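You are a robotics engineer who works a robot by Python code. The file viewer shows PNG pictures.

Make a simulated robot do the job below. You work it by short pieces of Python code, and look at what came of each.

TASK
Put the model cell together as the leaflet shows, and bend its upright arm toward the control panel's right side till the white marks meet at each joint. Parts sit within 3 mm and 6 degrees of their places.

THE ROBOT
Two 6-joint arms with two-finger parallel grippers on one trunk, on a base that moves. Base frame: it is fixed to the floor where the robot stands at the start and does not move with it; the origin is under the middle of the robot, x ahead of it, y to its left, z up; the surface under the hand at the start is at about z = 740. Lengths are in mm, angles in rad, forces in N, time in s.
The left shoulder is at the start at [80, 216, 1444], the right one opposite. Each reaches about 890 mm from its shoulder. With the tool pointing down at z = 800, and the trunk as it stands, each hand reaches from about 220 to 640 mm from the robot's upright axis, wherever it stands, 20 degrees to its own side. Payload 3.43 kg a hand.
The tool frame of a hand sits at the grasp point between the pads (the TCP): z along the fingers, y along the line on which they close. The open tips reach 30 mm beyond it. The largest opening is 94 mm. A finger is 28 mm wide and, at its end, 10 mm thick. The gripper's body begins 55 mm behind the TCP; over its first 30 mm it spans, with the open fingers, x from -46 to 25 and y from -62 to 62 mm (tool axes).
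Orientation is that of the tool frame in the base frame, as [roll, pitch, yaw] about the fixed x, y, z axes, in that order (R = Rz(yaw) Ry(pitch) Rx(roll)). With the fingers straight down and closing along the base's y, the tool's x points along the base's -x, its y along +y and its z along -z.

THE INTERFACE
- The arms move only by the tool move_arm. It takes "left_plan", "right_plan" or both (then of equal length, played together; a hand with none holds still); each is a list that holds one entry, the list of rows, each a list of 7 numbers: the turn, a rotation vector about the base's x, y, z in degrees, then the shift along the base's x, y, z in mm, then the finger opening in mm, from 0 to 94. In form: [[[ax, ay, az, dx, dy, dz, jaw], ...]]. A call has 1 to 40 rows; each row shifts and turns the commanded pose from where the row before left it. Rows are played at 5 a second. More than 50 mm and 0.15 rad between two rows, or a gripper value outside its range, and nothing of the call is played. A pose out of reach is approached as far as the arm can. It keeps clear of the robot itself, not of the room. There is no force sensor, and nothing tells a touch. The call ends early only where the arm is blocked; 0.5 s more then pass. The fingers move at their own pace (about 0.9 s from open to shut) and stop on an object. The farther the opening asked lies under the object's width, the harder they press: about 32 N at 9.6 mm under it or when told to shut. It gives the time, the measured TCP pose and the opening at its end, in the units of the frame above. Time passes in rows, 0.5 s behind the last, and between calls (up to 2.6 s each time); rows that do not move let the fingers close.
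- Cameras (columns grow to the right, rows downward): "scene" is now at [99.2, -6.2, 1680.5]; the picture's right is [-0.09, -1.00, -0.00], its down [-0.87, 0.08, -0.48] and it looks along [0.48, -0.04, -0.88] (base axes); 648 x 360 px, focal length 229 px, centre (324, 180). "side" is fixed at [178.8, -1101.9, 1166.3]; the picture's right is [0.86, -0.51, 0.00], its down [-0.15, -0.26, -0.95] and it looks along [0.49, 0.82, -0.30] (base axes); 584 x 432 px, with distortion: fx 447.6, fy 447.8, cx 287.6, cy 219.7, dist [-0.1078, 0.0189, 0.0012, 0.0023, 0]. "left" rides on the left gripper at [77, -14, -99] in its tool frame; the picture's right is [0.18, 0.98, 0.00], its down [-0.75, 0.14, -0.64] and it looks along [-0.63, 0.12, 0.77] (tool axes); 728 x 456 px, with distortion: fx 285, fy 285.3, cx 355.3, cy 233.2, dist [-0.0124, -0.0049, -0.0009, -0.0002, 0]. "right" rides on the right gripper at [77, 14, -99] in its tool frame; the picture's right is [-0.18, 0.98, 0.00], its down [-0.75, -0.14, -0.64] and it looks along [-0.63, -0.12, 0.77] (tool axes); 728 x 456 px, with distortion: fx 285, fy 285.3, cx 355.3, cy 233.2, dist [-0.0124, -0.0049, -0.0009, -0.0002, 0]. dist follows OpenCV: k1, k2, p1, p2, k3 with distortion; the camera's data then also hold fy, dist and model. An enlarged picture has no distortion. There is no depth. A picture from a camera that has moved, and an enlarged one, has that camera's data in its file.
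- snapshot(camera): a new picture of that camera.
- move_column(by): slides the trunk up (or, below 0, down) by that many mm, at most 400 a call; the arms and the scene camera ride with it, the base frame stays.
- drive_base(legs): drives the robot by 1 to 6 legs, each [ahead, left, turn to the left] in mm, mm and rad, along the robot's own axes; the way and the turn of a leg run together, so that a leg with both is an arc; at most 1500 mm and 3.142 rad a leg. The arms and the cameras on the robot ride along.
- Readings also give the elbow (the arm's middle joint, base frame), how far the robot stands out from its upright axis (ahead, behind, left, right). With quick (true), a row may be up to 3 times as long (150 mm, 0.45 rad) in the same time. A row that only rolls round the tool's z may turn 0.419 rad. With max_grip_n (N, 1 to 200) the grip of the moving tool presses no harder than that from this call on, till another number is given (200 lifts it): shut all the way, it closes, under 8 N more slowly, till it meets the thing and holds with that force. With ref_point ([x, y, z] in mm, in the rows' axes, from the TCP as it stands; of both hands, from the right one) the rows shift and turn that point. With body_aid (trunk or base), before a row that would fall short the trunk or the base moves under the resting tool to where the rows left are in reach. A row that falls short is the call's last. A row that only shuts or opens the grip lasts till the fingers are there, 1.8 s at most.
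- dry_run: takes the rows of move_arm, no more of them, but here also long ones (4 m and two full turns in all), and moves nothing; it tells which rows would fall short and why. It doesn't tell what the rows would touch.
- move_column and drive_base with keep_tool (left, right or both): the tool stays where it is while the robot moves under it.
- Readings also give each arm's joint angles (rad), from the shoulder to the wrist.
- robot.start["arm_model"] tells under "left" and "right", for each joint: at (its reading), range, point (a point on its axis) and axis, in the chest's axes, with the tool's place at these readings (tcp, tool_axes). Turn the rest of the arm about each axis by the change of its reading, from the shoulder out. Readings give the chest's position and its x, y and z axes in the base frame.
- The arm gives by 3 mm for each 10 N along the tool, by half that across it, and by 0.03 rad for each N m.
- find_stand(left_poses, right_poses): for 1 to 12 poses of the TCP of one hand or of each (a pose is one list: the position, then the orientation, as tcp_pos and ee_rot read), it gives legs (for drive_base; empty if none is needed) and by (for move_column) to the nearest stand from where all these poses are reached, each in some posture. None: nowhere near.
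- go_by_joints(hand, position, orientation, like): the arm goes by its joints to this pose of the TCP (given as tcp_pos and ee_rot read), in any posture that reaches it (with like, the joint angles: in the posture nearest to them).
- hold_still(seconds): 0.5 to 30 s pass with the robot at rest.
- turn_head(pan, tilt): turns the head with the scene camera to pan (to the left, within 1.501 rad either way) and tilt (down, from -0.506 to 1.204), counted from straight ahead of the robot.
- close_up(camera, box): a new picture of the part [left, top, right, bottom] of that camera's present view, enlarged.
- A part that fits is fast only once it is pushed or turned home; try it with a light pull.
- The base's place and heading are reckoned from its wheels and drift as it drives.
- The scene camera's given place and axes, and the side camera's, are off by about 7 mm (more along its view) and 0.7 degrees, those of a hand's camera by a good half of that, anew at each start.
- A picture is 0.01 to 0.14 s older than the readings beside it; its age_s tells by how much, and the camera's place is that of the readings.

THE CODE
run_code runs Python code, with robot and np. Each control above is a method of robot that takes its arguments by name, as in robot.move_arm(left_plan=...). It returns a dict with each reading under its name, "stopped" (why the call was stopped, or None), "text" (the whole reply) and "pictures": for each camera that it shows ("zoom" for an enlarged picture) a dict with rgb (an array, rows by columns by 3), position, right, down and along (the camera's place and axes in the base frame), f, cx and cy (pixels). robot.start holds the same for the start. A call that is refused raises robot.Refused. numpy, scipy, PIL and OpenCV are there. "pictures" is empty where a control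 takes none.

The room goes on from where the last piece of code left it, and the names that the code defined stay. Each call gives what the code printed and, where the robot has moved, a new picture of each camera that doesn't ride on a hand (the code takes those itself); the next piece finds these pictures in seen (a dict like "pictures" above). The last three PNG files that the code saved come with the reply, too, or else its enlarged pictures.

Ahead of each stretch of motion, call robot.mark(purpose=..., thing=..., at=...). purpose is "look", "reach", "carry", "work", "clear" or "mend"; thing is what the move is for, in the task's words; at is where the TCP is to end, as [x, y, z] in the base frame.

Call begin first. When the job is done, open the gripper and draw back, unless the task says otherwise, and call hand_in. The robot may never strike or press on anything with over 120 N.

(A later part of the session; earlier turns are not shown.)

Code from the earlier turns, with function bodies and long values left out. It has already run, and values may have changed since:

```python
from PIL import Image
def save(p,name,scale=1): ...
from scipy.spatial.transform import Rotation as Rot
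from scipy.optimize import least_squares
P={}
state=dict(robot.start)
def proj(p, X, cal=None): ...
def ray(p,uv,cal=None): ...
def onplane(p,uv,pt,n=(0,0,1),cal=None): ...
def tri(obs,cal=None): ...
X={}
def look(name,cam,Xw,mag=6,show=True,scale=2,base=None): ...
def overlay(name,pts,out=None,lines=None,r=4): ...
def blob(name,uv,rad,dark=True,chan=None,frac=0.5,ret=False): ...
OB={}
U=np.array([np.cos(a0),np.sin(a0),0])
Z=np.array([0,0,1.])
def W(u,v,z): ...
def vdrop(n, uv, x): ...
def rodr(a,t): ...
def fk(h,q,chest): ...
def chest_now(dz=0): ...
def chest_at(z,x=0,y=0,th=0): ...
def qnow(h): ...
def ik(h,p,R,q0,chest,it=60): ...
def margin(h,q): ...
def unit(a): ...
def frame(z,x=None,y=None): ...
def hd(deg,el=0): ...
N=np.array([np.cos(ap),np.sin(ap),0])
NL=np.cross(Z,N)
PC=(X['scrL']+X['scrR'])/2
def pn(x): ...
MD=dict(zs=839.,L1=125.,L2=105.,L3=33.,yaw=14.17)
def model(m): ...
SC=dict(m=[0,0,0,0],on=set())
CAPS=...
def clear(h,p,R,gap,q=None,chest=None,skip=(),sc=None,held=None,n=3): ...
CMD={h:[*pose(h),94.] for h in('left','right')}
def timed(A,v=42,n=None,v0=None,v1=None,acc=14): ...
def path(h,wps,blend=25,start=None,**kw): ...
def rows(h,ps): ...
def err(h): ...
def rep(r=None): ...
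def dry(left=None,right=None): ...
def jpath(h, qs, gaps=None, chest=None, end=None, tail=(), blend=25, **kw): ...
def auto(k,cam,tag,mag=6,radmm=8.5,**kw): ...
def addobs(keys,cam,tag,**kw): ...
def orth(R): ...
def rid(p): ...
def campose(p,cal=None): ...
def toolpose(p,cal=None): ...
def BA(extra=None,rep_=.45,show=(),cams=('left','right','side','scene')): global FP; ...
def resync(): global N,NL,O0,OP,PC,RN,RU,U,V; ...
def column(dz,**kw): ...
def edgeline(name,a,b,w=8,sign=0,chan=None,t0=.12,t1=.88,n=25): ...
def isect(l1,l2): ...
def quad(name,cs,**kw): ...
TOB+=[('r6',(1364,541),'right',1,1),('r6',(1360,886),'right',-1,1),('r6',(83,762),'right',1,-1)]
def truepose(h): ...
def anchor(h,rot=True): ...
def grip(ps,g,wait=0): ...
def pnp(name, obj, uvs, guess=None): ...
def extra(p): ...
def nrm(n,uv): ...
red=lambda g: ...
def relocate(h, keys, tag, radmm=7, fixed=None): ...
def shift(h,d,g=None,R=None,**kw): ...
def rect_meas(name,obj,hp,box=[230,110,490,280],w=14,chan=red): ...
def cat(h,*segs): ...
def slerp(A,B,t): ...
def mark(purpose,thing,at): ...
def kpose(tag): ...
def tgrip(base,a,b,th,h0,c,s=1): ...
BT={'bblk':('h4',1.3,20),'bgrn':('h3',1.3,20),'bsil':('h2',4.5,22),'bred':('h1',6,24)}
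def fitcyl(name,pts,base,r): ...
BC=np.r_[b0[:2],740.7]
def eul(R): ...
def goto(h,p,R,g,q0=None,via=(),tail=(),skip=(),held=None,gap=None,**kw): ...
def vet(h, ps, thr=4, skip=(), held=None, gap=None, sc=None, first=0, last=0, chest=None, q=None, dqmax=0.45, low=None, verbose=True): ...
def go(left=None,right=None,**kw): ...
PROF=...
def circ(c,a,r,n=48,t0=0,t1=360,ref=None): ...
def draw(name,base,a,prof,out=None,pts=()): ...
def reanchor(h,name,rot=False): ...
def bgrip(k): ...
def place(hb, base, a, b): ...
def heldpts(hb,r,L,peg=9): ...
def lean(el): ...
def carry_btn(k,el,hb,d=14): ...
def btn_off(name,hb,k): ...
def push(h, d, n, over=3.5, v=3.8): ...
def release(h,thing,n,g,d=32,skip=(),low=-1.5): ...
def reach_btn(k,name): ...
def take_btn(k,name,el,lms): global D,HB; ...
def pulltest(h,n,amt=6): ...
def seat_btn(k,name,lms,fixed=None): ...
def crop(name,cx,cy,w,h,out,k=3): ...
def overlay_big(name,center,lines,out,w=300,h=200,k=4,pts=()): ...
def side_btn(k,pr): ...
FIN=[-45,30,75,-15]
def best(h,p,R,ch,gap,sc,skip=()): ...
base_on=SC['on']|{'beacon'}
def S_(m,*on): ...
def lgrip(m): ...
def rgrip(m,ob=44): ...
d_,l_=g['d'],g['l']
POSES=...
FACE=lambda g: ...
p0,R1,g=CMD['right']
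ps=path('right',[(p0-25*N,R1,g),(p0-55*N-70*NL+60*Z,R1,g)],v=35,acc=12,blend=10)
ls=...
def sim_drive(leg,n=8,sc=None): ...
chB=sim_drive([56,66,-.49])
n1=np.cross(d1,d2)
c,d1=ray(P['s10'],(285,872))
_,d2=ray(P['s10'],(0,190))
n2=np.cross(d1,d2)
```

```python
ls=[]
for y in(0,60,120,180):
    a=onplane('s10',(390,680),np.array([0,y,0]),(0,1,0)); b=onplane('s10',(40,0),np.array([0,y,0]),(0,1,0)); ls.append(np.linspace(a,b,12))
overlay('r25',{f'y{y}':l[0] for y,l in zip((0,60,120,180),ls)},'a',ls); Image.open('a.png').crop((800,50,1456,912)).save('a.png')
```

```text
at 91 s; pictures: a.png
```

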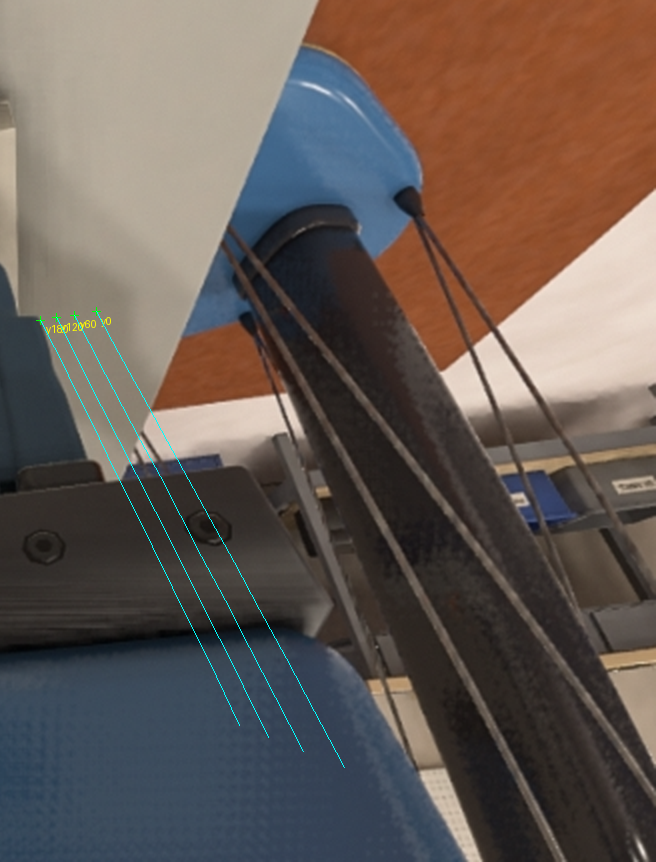

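```python
ODO=[np.eye(3),np.zeros(3)]; RAW={}
def tomap():
    Rz,t=ODO
    for h in('left','right'):
        state[h+'_tcp_pos']=np.round(Rz@np.array(RAW[h+'_tcp_pos'])+t,1).tolist()
        state[h+'_ee_rot']=Rot.from_matrix(Rz@Rot.from_euler('xyz',RAW[h+'_ee_rot']).as_matrix()).as_euler('xyz').tolist()
    state['chest position']=np.round(Rz@np.array(RAW['chest position'])+t,1).tolist(); state['chest axes']=(np.array(RAW['chest axes'])@Rz.T).tolist()
def upd(r):
    for k,v in r.items():
        if k not in('pictures','text'): state[k]=v; RAW[k]=v
    tomap(); return r
def fixcam(p,cam):
    if cam!='side':
        Rz,t=ODO; p['position']=Rz@p['position']+t
        for k in('right','down','along'): p[k]=Rz@p[k]
    return p
def shot(name,cam,box=None,show=True,scale=2):
    p=dict(robot.snapshot(camera=cam)['pictures'][cam]) if box is None else dict(robot.close_up(camera=cam,box=[int(round(b)) for b in box])['pictures']['zoom'])
    fixcam(p,cam); p.update(cam=cam,name=name,scale=scale,state={k:v for k,v in state.items() if k not in('pictures','arm_model','text')}); P[name]=p
    if show: save(p,name+'.png',scale)
    return p
def curcam(cam):
    p=fixcam(dict(robot.snapshot(camera=cam)['pictures'][cam]),cam); p['cam']=cam; p['scale']=1; return p
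def rows(h,ps):
    p0,R0_,_=CMD[h]; out=[]; Rz=ODO[0]
    for p,R,g in ps:
        out.append([*(Rz.T@np.degrees(Rot.from_matrix(R@R0_.T).as_rotvec())),*(Rz.T@(p-p0)),float(np.clip(g,0,94))]); p0,R0_=p,R
    return [[float(x) for x in r] for r in out]
def mark(purpose,thing,at): robot.mark(purpose=purpose,thing=thing,at=[float(a) for a in ODO[0].T@(np.array(at)-ODO[1])])
def localize(keys,tag,radmm=11,fixed=()):
    o=[(k,auto(k,'scene',tag,radmm=radmm)) for k in keys]; o=[(k,a) for k,a in o if a]+list(fixed)
    def f(x):
        Rz=rodr(Z,x[2]); r=[]
        for k,(n,uv) in o:
            Q=Rz.T@(X[k]-[x[0],x[1],0]); c,R=campose(P[n]); r+=list((proj(P[n],Q)-uv)/2/P[n]['f']*((Q-c)@R[:,2]))
        return r
    s=least_squares(f,np.zeros(3),x_scale=[1,1,.002]); print('odo corr',s.x[:2],np.degrees(s.x[2]),'res',s.fun)
    Rz=rodr(Z,s.x[2]); ODO[0]=Rz@ODO[0]; ODO[1]=Rz@ODO[1]+[s.x[0],s.x[1],0]; tomap()
    for h in CMD: t,R=truepose(h); CMD[h]=[t,R,CMD[h][2]]
    rep()
SIDE0=curcam('side')['position']
zb=hd(-60,-32); Rb=frame(zb,x=Z); pb=BC+Z*19-zb*19
mark('reach','beacon',pb)
r=upd(robot.drive_base(legs=[[56,66,-.49]])); print(r['text']); print(SIDE0,curcam('side')['position'])
shot('c5','scene',[130,60,400,260],show=False); overlay('c5',{k:X[k] for k in['sFL','sFR','sBL','dot','t1','t4']},'a')
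```

```text
time_s: 92.7
left_tcp_pos: [641.7, 29.1, 936.1]
left_ee_rot: [-3.141, 0.49, 2.785]
left_finger_gap: 93.7
left_joint angles: [0.063, 0.103, 0.0, 2.162, -0.035, -1.778, 0.058]
left_elbow: [310.5, 175.7, 942.7]
right_tcp_pos: [522.4, -373.3, 1028.0]
right_ee_rot: [-1.565, -0.002, -1.78]
right_finger_gap: 0.2
right_joint angles: [0.01, -0.052, 0.0, 2.033, 0.654, -0.496, -2.166]
right_elbow: [57.4, -183.2, 933.8]
trunk travel left (down, up): [-629.0, 211.0]
robot x, y, heading: [71.2, 51.8, -0.488]
stands out: [633.0, 376.0, 361.0, 345.0]
chest position: [68.9, 54.3, 1297.4]
chest axes: [[0.8815, -0.4721, 0.0009], [0.4721, 0.8815, 0.0001], [-0.0008, 0.0003, 1.0]]
head pan, tilt: [-0.087, 1.068]
[  178.8 -1101.9  1166.3] [  178.8 -1101.9  1166.3]
at 93 s; pictures: scene, side, a.png
```

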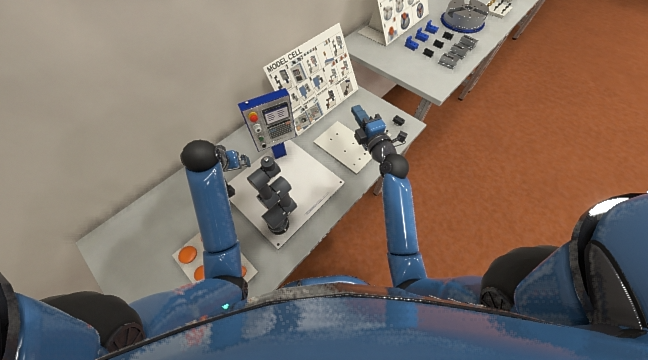

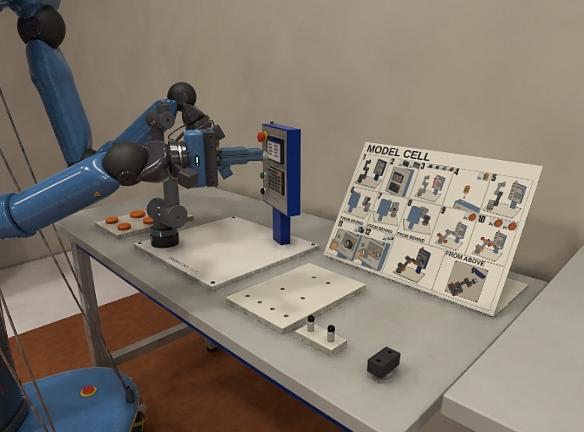

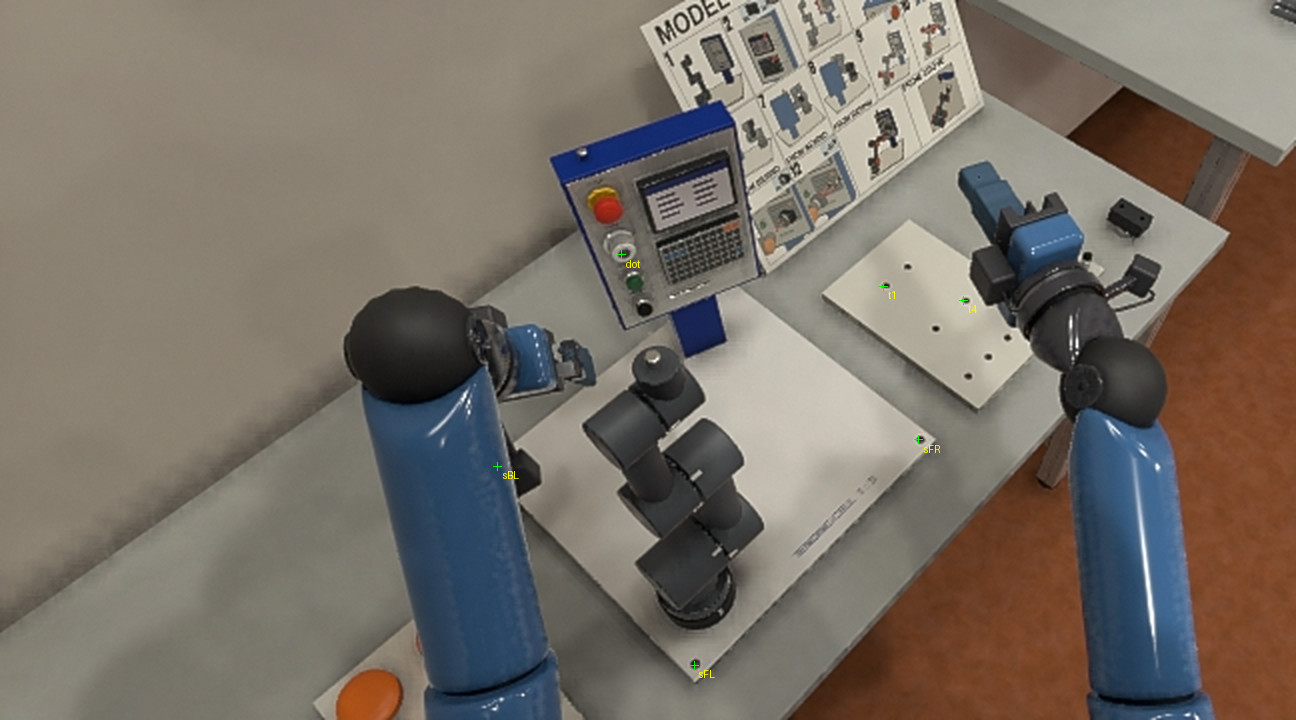

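```python
localize(['sFL','sFR','t1','t2','t3','t4'],'loc1')
shot('l5','left',show=False); overlay('l5',{'beacon':BC,'top':BC+28*Z,'sBL':X['sBL']},'a')
```

```text
loc1_sFL off mm [ 1.19 -1.07] dia [9.01 9.97]
loc1_sFR off mm [ 2.22 -0.13] dia [8.35 9.38]
loc1_t1 off mm [ 3.21 -0.34] dia [7.02 8.92]
loc1_t2 off mm [ 3.31 -0.17] dia [6.95 8.82]
loc1_t3 off mm [ 2.97 -0.16] dia [7.14 8.99]
loc1_t4 off mm [3.2  0.09] dia [7.01 9.08]
odo corr [-0.25 -0.24] 0.2648105134217008 res [ 0.06 -0.12  0.02 -0.02 -0.    0.08  0.04  0.01 -0.05  0.1  -0.07 -0.01]
left [641.3  31.8 936.1] err [-0.42 -0.72  0.13] [-0.01  0.08 -0.09] gap 93.7 q [ 0.06  0.1   2.16 -0.04 -1.78  0.06]
right [ 523.9 -371.1 1028. ] err [ 0.31  0.09 -0.  ] [ 0.03 -0.01 -0.06] gap 0.2 q [ 0.01 -0.05  2.03  0.65 -0.5  -2.17]
chest [68.4, 54.4, 1297.4] t 92.7 stopped None
at 93 s; pictures: a.png
```

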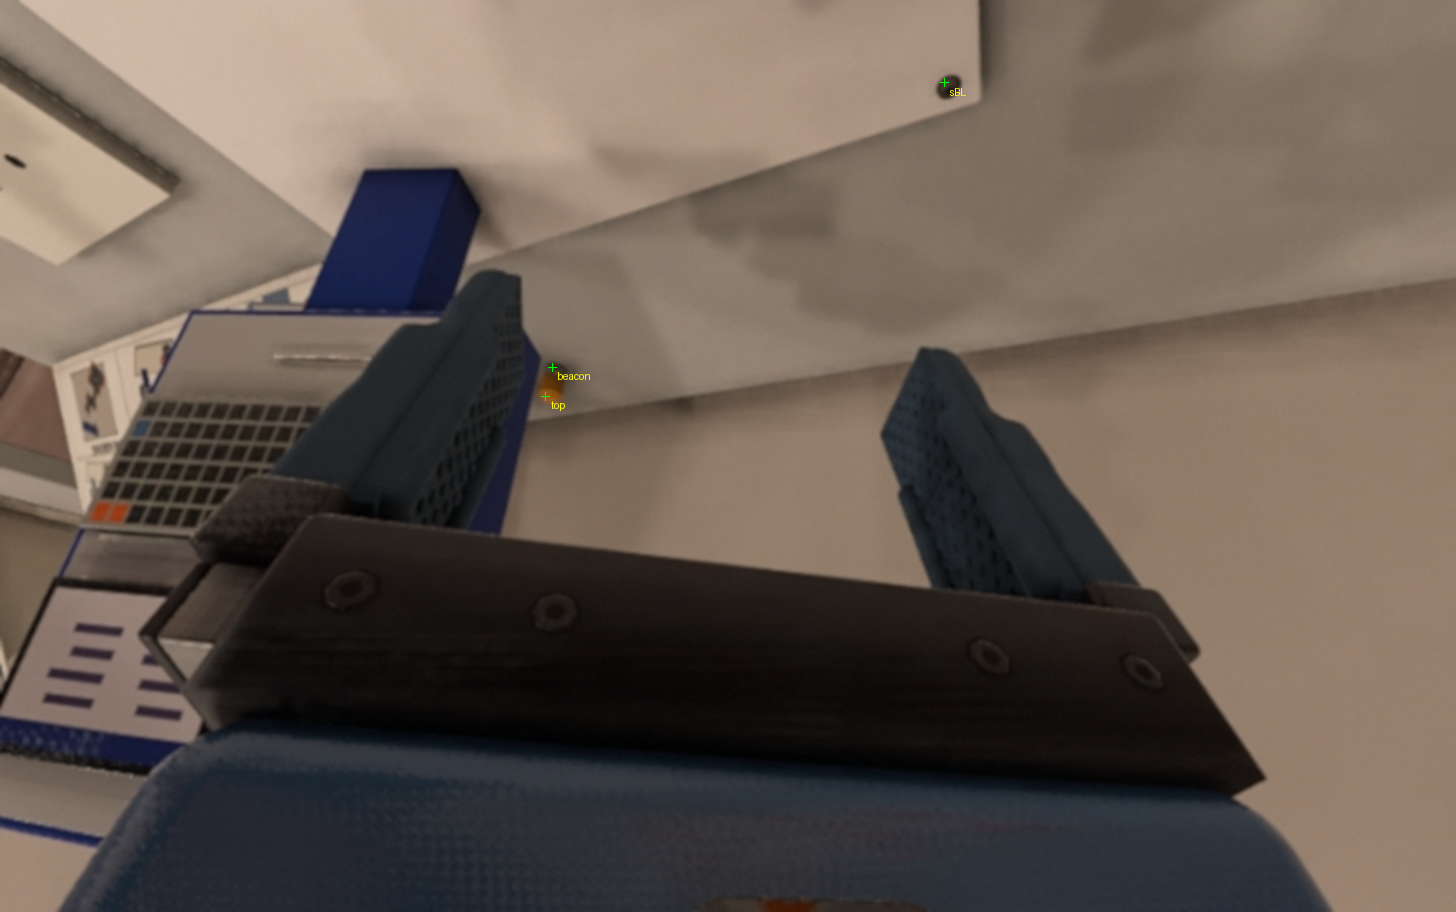

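```python
print(proj(P['l5'],X['t1']),proj(P['l5'],X['t2']))
addobs(['sBL'],'left','l5')
DZB=1140-state['chest position'][2]
pre=pb-zb*45+Z*8-DZB*Z
ch=chest_now(); q0=qnow('left'); q1,e=ik('left',pre,Rb,[.13,.8,.8,.8,-.85,2.1],ch); print(q0,q1,e)
qm=(q0+q1)/2; qm[0]+=.12
ps=jpath('left',[qm,q1],[60,40],blend=40,v=42,acc=10)
q=vet('left',ps,thr=15)
for dz in np.linspace(0,DZB,5):
    print(round(dz),clear('left',pre+dz*Z,Rb,40,q,chest_now(dz),n=3),clear('right',CMD['right'][0]+dz*Z,CMD['right'][1],0,qnow('right'),chest_now(dz),n=2))
```

```text
[ 10.93 157.85] [-13.31 180.94]
l5_sBL off mm [1.71 1.54] dia [ 8.71 11.61]
[ 0.06  0.1   2.16 -0.04 -1.78  0.06] [ 0.17  0.73  1.    0.74 -1.01  2.24] 0.00019028926089958986
left 24 rows; ik err 0.0 margin 0.24 min|j6| 1.01 max dq 0.11 q end [ 0.17  0.73  1.    0.74 -1.01  2.24] [(2.3, 14, ('cam', 'panel')), (22.6, 6, ('fing', 'panel')), (25.3, 17, ('body', 'panel')), (27.5, 14, ('cam', 'beacon'))]
Traceback (most recent call last):
  File "code81", line 9, in <module>
    q=vet('left',ps,thr=15)
  File "code56", line 15, in vet
    assert em<.6 and mm>.01 and dqm<dqmax and not bad,('path refused',em,mm,dqm,bad[:6])
           ^^^^^^^^^^^^^^^^^^^^^^^^^^^^^^^^^^^^^^^^^^
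AssertionError: ('path refused', np.float64(0.010390074525254237), np.float64(0.2395013420927148), np.float64(0.11064771286855185), [(12, 'cam', 'panel', 12.4), (13, 'cam', 'panel', 4.9), (13, 'cam', 'panel', 8.5), (14, 'cam', 'panel', 3.4), (14, 'cam', 'panel', 2.3), (15, 'cam', 'panel', 8.4)])
at 93 s; pictures: 396_zoom.png
```

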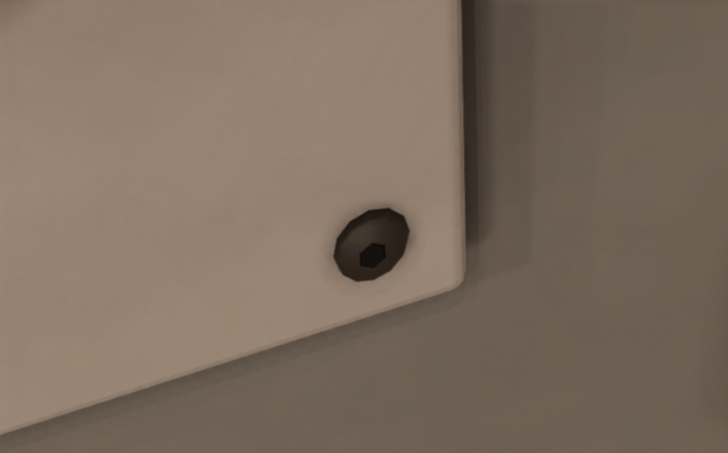

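```python
def minclear(h,ps,ch=None,q=None,skip=(),sc=None,held=None,gap=None):
    ch=ch or chest_now(); q=qnow(h) if q is None else q; m=(1e9,)
    for p,R,g in ps:
        q,e=ik(h,p,R,q,ch)
        if e>.5: return (-99,'ik','')
        m=min(m,clear(h,p,R,gap or g,q,ch,skip,sc,held,n=1)[0])
    return m
for d1 in(.12,.2,.26):
    for f7 in(.5,.75):
        qm=(q0+q1)/2; qm[0]+=d1; qm[5]=q0[5]+f7*(q1[5]-q0[5]); ps=jpath('left',[qm,q1],[60,40],blend=40,v=42,acc=10); print(d1,f7,len(ps),minclear('left',ps))
for dz in np.linspace(0,DZB,5):
    print(round(dz),clear('left',pre+dz*Z,Rb,40,q1,chest_now(dz),n=3),clear('right',CMD['right'][0]+dz*Z,CMD['right'][1],0,qnow('right'),chest_now(dz),n=2))
```

```text
0.12 0.5 24 (3.4, 'cam', 'panel')
0.12 0.75 24 (15.2, 'cam', 'panel')
0.2 0.5 24 (34.5, 'cam', 'panel')
0.2 0.75 24 (39.5, 'body', 'panel')
0.26 0.5 24 (42.7, 'fore', 'mwr')
0.26 0.75 25 (42.0, 'fore', 'mwr')
0 [(46.1, 'body', 'panel'), (51.6, 'body', 'wall'), (57.9, 'upper', 'mwr')] [(194.0, 'fing', 'panel'), (198.9, 'fing', 'screen')]
-39 [(46.1, 'body', 'panel'), (51.6, 'body', 'wall'), (60.1, 'upper', 'mel')] [(174.5, 'body', 'btray'), (178.3, 'body', 'plate')]
-79 [(46.1, 'body', 'panel'), (51.6, 'body', 'wall'), (53.7, 'upper', 'mel')] [(135.1, 'body', 'btray'), (139.5, 'body', 'plate')]
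-118 [(46.1, 'body', 'panel'), (51.6, 'body', 'wall'), (56.2, 'upper', 'mel')] [(95.9, 'body', 'btray'), (101.2, 'body', 'plate')]
-157 [(33.8, 'fing', 'table'), (45.8, 'upper', 'msh'), (49.6, 'body', 'panel')] [(56.6, 'body', 'btray'), (64.1, 'body', 'plate')]
at 93 s; pictures: none, as the robot has not moved
```

```python
qm=(q0+q1)/2; qm[0]+=.22; qm[5]=q0[5]+.6*(q1[5]-q0[5]); ps=jpath('left',[qm,q1],[60,40],blend=40,v=42,acc=10); vet('left',ps,thr=20)
r=robot.dry_run(left_plan=[rows('left',ps)]); print(r['text']); assert 'every row' in r['text']
go(left=ps)
shot('l6','left',scale=1)
column(DZB)
shot('l7','left',[280,80,480,215],show=False)
PROF['beacon']=[(0,9.7),(7,9.7),(25,9.7),(28,5.5)]
draw('l7',BC,Z,PROF['beacon'],'a')
```

```text
left 24 rows; ik err 0.0 margin 0.24 min|j6| 1.01 max dq 0.11 q end [ 0.17  0.73  1.    0.74 -1.01  2.24] [(41.6, 19, ('body', 'panel')), (42.2, 0, ('fore', 'mwr')), (43.4, 5, ('fing', 'panel')), (49.7, 0, ('cam', 'mel'))]
every row is in reach
left [ 887.7 -126.1  958.7] err [ 1.06 -1.51 -0.31] [-0.14 -0.06  0.13] gap 39.9 q [ 0.17  0.73  1.    0.74 -1.    2.24]
right [ 524.7 -371.2 1026.4] err [ 1.11 -0.01 -1.6 ] [0.06 0.1  0.05] gap 0.2 q [ 0.01 -0.05  2.03  0.65 -0.5  -2.17]
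chest [69.4, 52.8, 1297.2] t 97.9 stopped None
left [ 888.7 -125.4  802. ] err [ 2.06 -0.81  0.59] [-0.16 -0.15  0.12] gap 39.9 q [ 0.17  0.73  1.    0.74 -1.    2.24]
right [ 524.3 -371.8  871. ] err [ 0.71 -0.61  0.6 ] [-0.05  0.12  0.05] gap 0.2 q [ 0.01 -0.05  2.04  0.65 -0.5  -2.16]
chest [70.2, 54.0, 1139.6] t 100.4 stopped None
at 100 s; pictures: scene, side, l6.png, a.png
```

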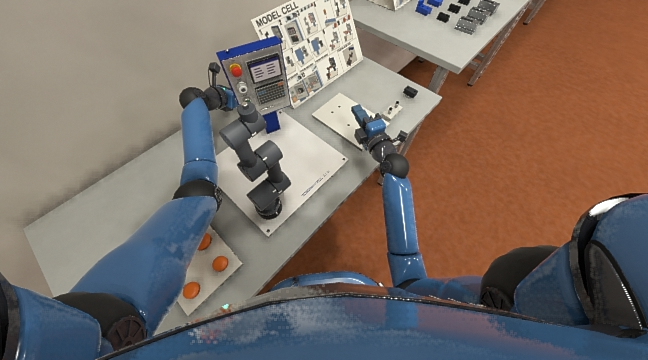

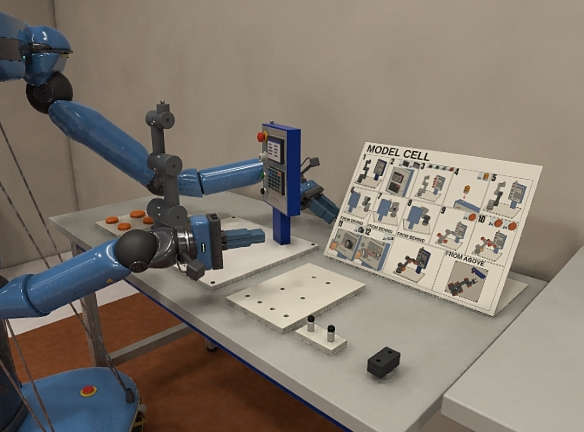

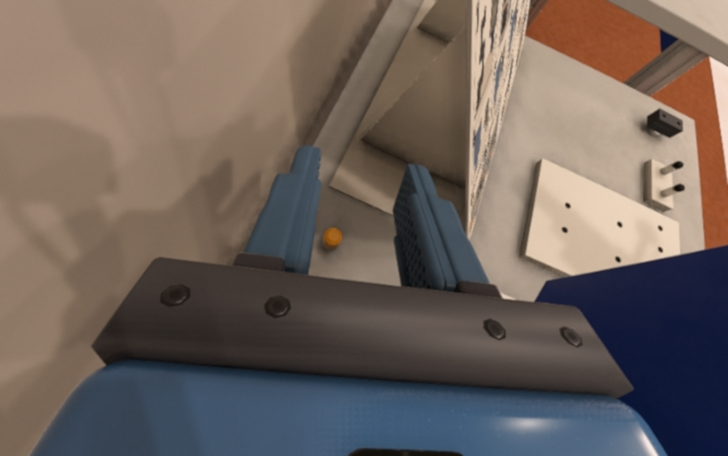

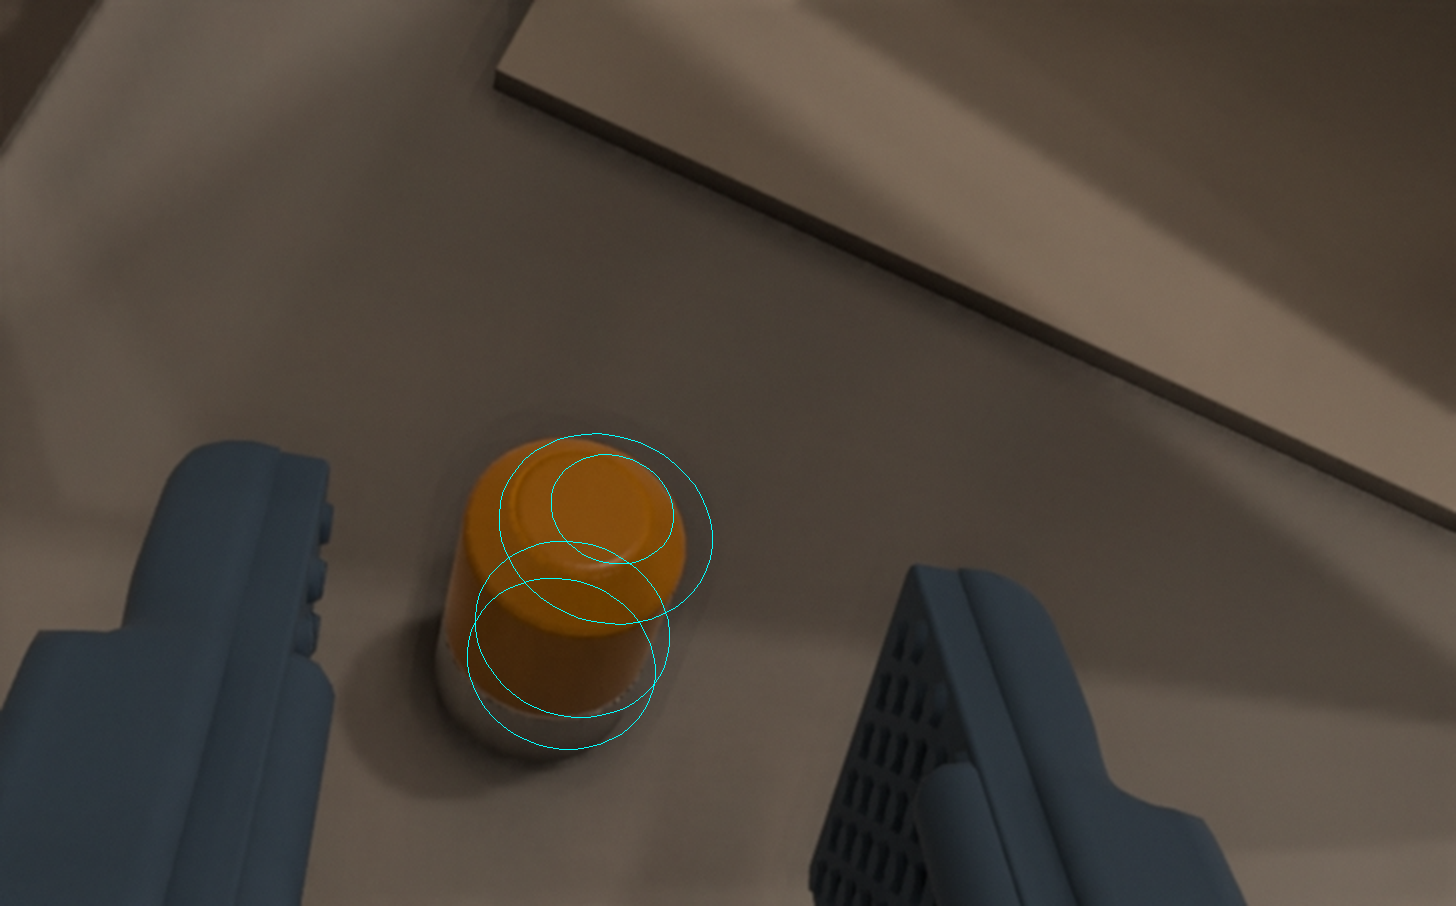

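```python
for k in('t1','t2','t3','t4'):
    tag={'t1':'11','t2':'11','t3':'15','t4':'15'}[k]; OB[k]=[]
    for pre_,rad in(('s',50),('c',30)):
        n=f'{pre_}{tag}_{k}'; OB[k].append((n,tuple(blob(n,proj(P[n],X[k]),rad))))
    u=proj(P['l6'],X[k]); b=blob('l6',u,7); print(k,u,b); OB[k].append(('l6',tuple(b)))
TOB+=[('l7',(329,461),'left',1,-1),('l7',(913,566),'left',1,1),('l7',(808,872),'left',-1,1)]
BA(extra,show=['sFL','sFR','sBL','t1','t4','h1','h4','scrL'])
shot('l8','left',scale=1)
```

```text
t1 [566.27 229.35] [564.79 229.97]
t2 [569.32 204.86] [567.88 205.66]
t3 [619.49 258.87] [618.08 259.51]
t4 [621.23 223.87] [619.77 224.52]
  nBL s7 [-0.66  0.17]
  kFR r2 [-0.04  0.65]
  kBR r2 [-0.17  0.49]
  kBL r2 [-0.06  0.46]
  trFR r2 [-0.04  0.55]
  tip r2 -1 1 [-0.03 -0.58]
  tip s2 1 1 [0.55 0.72]
  tip s2 -1 1 [0.27 0.58]
  tip r6 -1 1 [ 0.04 -1.14]
left [-2.88  2.52  7.37] [-0.17  0.38 -0.04]
right [ 1.64  1.15 -4.54] [-0.3   0.22 -0.01]
side [2.67 2.64 7.03] [-0.28 -0.2   0.16]
scene [ 1.26 -4.14  1.8 ] [0.39 0.11 0.36]
left [-0.39 -0.66 -0.4 ] [-0.06  0.06 -0.03]
left [ 0.07 -0.11  0.08] [-0.02 -0.    0.01]
right [-0.2  -0.46 -0.08] [-0.03 -0.    0.03]
right [ 0.1  -0.41 -0.74] [ 0.01  0.03 -0.03]
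right [0.64 0.85 0.49] [ 0.05 -0.05  0.02]
right [0.06 0.16 0.2 ] [ 0.07 -0.   -0.11]
FP [13.73 29.92  0.82] cost 39.80355874746032
sFL [397.93  25.27 752.73]
sFR [ 477.49 -290.4   752.67]
sBL [699.41 100.92 752.78]
t1 [ 672.91 -376.8   752.59]
t4 [ 602.15 -444.25  752.59]
h1 [ 708.77 -101.16 1016.92]
h4 [ 708.76 -101.17  878.  ]
scrL [ 703.32 -153.86  995.92]
at 100 s; pictures: l8.png
```

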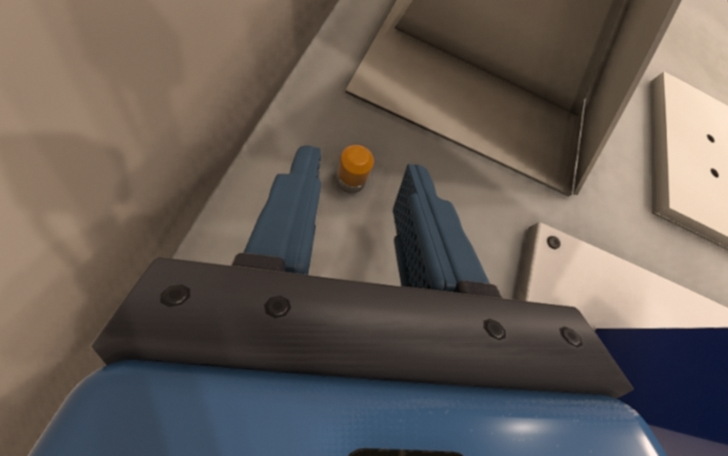

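```python
resync(); X['sBR']=X['sBL']+X['sFR']-X['sFL']; ZT=752.7
relocate('left',['sBR','t1','t2'],'l9',radmm=8)
def fitrev(name,obs_,base0,axis,free,init):
    # obs_: (uv, h, r) with h, r numbers or names of free values; base moves across the axis only
    e1=unit(np.cross(axis,[.3,.5,.8])); e2=np.cross(axis,e1)
    def f(x):
        b=base0+x[0]*e1+x[1]*e2; v=dict(zip(free,x[2:])); r=[]
        for uv,h,rr in obs_:
            c=b+axis*v.get(h,h); r.append(np.linalg.norm(onplane(name,uv,c,axis)-c)-v.get(rr,rr))
        return r
    s=least_squares(f,np.r_[0,0,init]); print('fit',dict(zip(free,s.x[2:].round(2))),'res',s.fun); return base0+s.x[0]*e1+s.x[1]*e2
ob=[((465,535),'h1','r'),((685,545),'h1','r'),((565,437),'h1','r'),((580,636),'h1','r'),((650,610),'h1','r'),((500,605),'h1','r'),
    ((555,716),'h2','r'),((480,690),'h2','r'),((620,698),'h2','r'),((540,756),.5,'r'),((437,680),.5,'r'),((470,735),.5,'r'),((600,740),.5,'r')]
BC=fitrev('l7',ob,np.r_[BC[:2],740.7],Z,['h1','h2','r'],[25,7,10]); print(BC)
t,R=toolpose(P['l7']); print('beacon in tool',(BC-t)@R); draw('l7',BC,Z,[(.5,10),(8,10),(26,10),(29,6)],'a')
```

```text
table yaw 14.116588344360164 panel yaw -5.895426952507644
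l9_sBR off mm [-1.79 -1.02] dia [ 8.5  10.39]
l9_t1 off mm [-0.1  -1.87] dia [ 5.48 10.21]
l9_t2 off mm [ 0.04 -1.96] dia [ 5.18 10.08]
reloc [-2.51 -1.41 -0.11] [ 0.22 -0.06 -0.02] res 0.11210844688652447
fit {'h1': np.float64(25.36), 'h2': np.float64(9.49), 'r': np.float64(9.96)} res [-0.19  0.05  0.01  0.11 -0.3   0.13 -0.14  0.02  0.25 -0.25  0.01  0.2   0.09]
[ 913.04 -169.48  740.7 ]
beacon in tool [-25.13   0.09  75.71]
at 100 s; pictures: a.png
```

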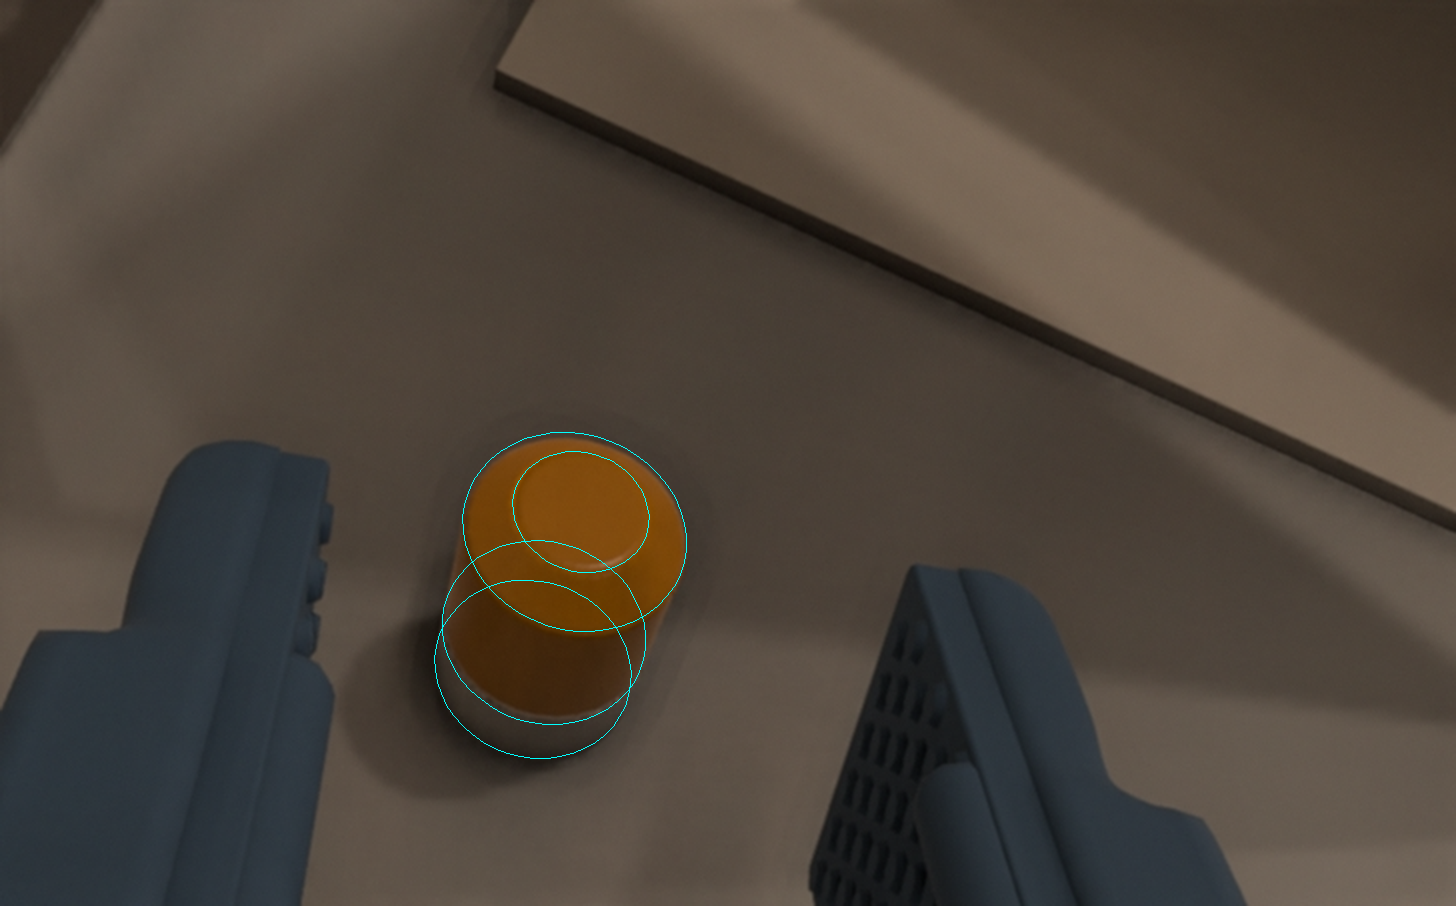

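```python
reanchor('left','l7',True)
pb=BC+21*Z-22*zb
ps=cat('left',([(pb,Rb,36)],dict(v=18,acc=7,v1=2)),9); vet('left',ps,thr=3.5,gap=20); go(left=ps)
relocate('left',['sBR','t1','t2'],'l10',radmm=8)
shot('l11','left',[300,135,421,211],show=False); t,R=toolpose(P['l11']); print('beacon in tool',(BC-t)@R,Z@R)
draw('l11',BC,Z,[(.5,10),(9,10),(25.4,10),(28.7,6)],'a')
```

```text
reanchor [ 0.69 -0.91  0.67] [ 0.06 -0.21  0.14]
left 6 rows; ik err 0.0 margin 0.66 min|j6| 0.84 max dq 0.1 q end [ 0.14  0.85  0.7   0.82 -0.84  2.11] [(5.6, 4, ('fing', 'table')), (27.2, 4, ('body', 'table')), (42.4, 4, ('body', 'wall')), (44.5, 0, ('upper', 'msh'))]
left [ 904.4 -153.6  771.8] err [ 0.69 -0.27 -1.56] [-0.24 -0.12  0.19] gap 18.7 q [ 0.14  0.85  0.69  0.82 -0.84  2.1 ]
right [ 524.3 -371.5  869.5] err [ 0.71 -0.31 -0.9 ] [0.06 0.1  0.05] gap 0.2 q [ 0.01 -0.05  2.03  0.65 -0.5  -2.17]
chest [70.5, 53.9, 1139.6] t 103.0 stopped None
l10_sBR off mm [-0.15 -0.73] dia [ 8.45 10.94]
t1 out of view
t2 out of view
reloc [-0.34  0.43 -0.05] [ 0.02  0.01 -0.03] res 0.01591694591721141
beacon in tool [-17.31   0.1   33.7 ] [ 0.85  0.   -0.53]
at 103 s; pictures: scene, side, a.png
```

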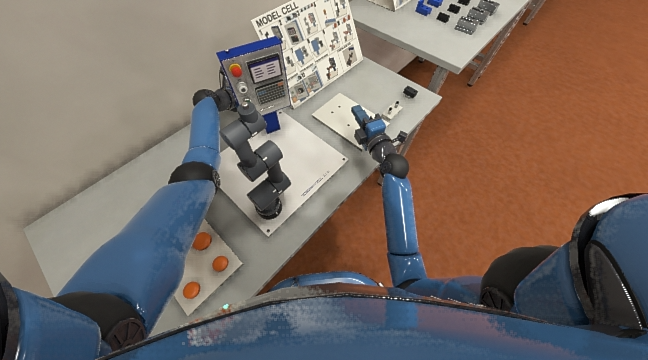

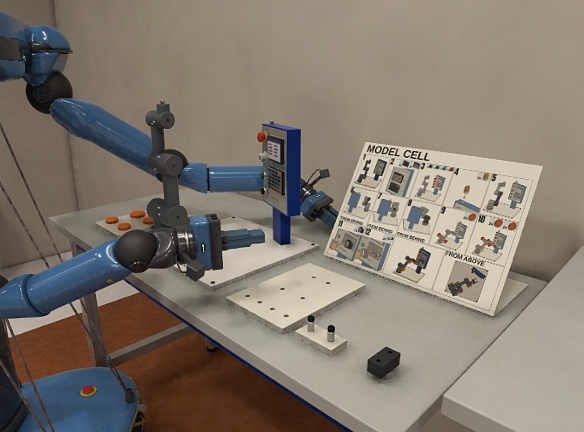

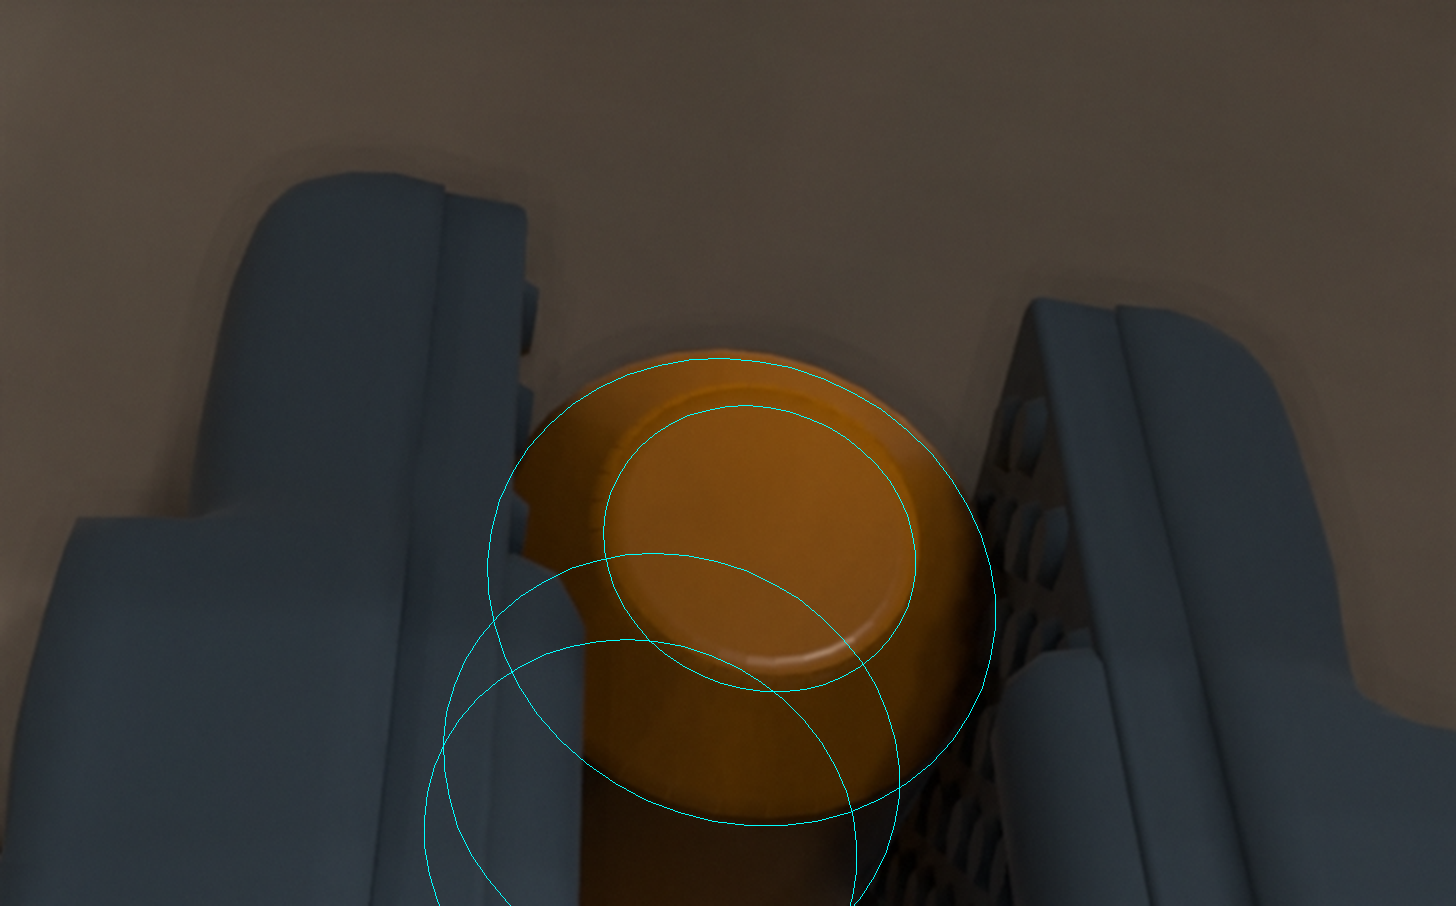

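```python
pk,e=tri([('s13',(566,88)),('t3',(635,171))]); print('peg top',pk,pn(pk),e, 'peg foot',vdrop('s13',(566,124),pk))
print('panel top z',[onplane('s13',uv,PC-54.8*NL,NL)[2] for uv in[(755,192),(905,185)]])
PEG=np.r_[pk[:2],1047.3]; X['peg']=pk
HB=(np.array([-17.1,0,34.1]),unit([.848,0,-.53]))
mark('carry','beacon',PEG+21*Z-22*zb); column(160)
p0,R0_,g=CMD['left']; pp,Rp=place(HB,PEG+15*Z,Z,-hd(-60))
ps=path('left',[(p0+np.array([-25,15,130]),R0_,g),(pp+np.array([45,0,30]),Rp,g),(pp+22*Z,Rp,g),(pp,Rp,g)],blend=22,v=40,acc=9)
vet('left',ps,held=heldpts(HB,10,28,0),gap=20,thr=5); go(left=ps)
look('sd','side',PEG+15*Z,6,show=False); look('cd','scene',PEG+15*Z,6,show=False); shot('l12','left',[280,125,461,240],show=False)
t,R=toolpose(P['l12']); ls=[circ(t+R@(HB[0]+HB[1]*h),R@HB[1],r) for h,r in[(.5,10),(25.4,10)]]+[circ(PEG+Z*h,Z,4) for h in(0,7.5)]
print('base off',pn(t+R@HB[0])-pn(PEG))
overlay_big('sd',PEG+18*Z,ls,'a',w=300,h=300,k=3); overlay_big('cd',PEG+18*Z,ls,'b',w=300,h=240,k=3); overlay('l12',[],'c',ls)
```

```text
peg top [ 726.25 -101.66 1055.98] [  17.44   74.25 1055.98] [0.19 0.19] peg foot [ 726.04 -101.54 1048.5 ]
panel top z [np.float64(1048.2989710880415), np.float64(1048.0393250868246)]
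left [ 904.2 -153.8  930.6] err [ 0.49 -0.47 -2.16] [-0.17 -0.01  0.04] gap 18.7 q [ 0.14  0.85  0.68  0.83 -0.84  2.09]
right [ 526.  -370.3 1029.2] err [ 2.41  0.89 -0.6 ] [0.06 0.1  0.05] gap 0.2 q [ 0.01 -0.05  2.03  0.65 -0.5  -2.17]
chest [69.6, 51.9, 1299.0] t 105.5 stopped None
left 13 rows; ik err 0.0 margin 0.26 min|j6| 0.88 max dq 0.18 q end [ 0.14  0.42  2.03  0.58 -1.56  2.72] [(5.3, 12, ('held', 'beacon')), (11.6, 12, ('fing', 'beacon')), (16.3, 12, ('held', 'panel')), (21.1, 12, ('fing', 'panel'))]
left [ 717.2  -85.9 1093.8] err [ 0.88 -1.43 -1.07] [-0.26 -0.1  -0.03] gap 18.7 q [ 0.14  0.41  2.03  0.58 -1.55  2.72]
right [ 524.7 -370.1 1029.5] err [ 1.11  1.09 -0.3 ] [0.06 0.1  0.05] gap 0.2 q [ 0.01 -0.05  2.04  0.65 -0.5  -2.16]
chest [69.1, 52.1, 1299.1] t 108.4 stopped None
base off [ 0.34 -1.01 15.58]
at 108 s; pictures: scene, side, a.png, b.png, c.png
```

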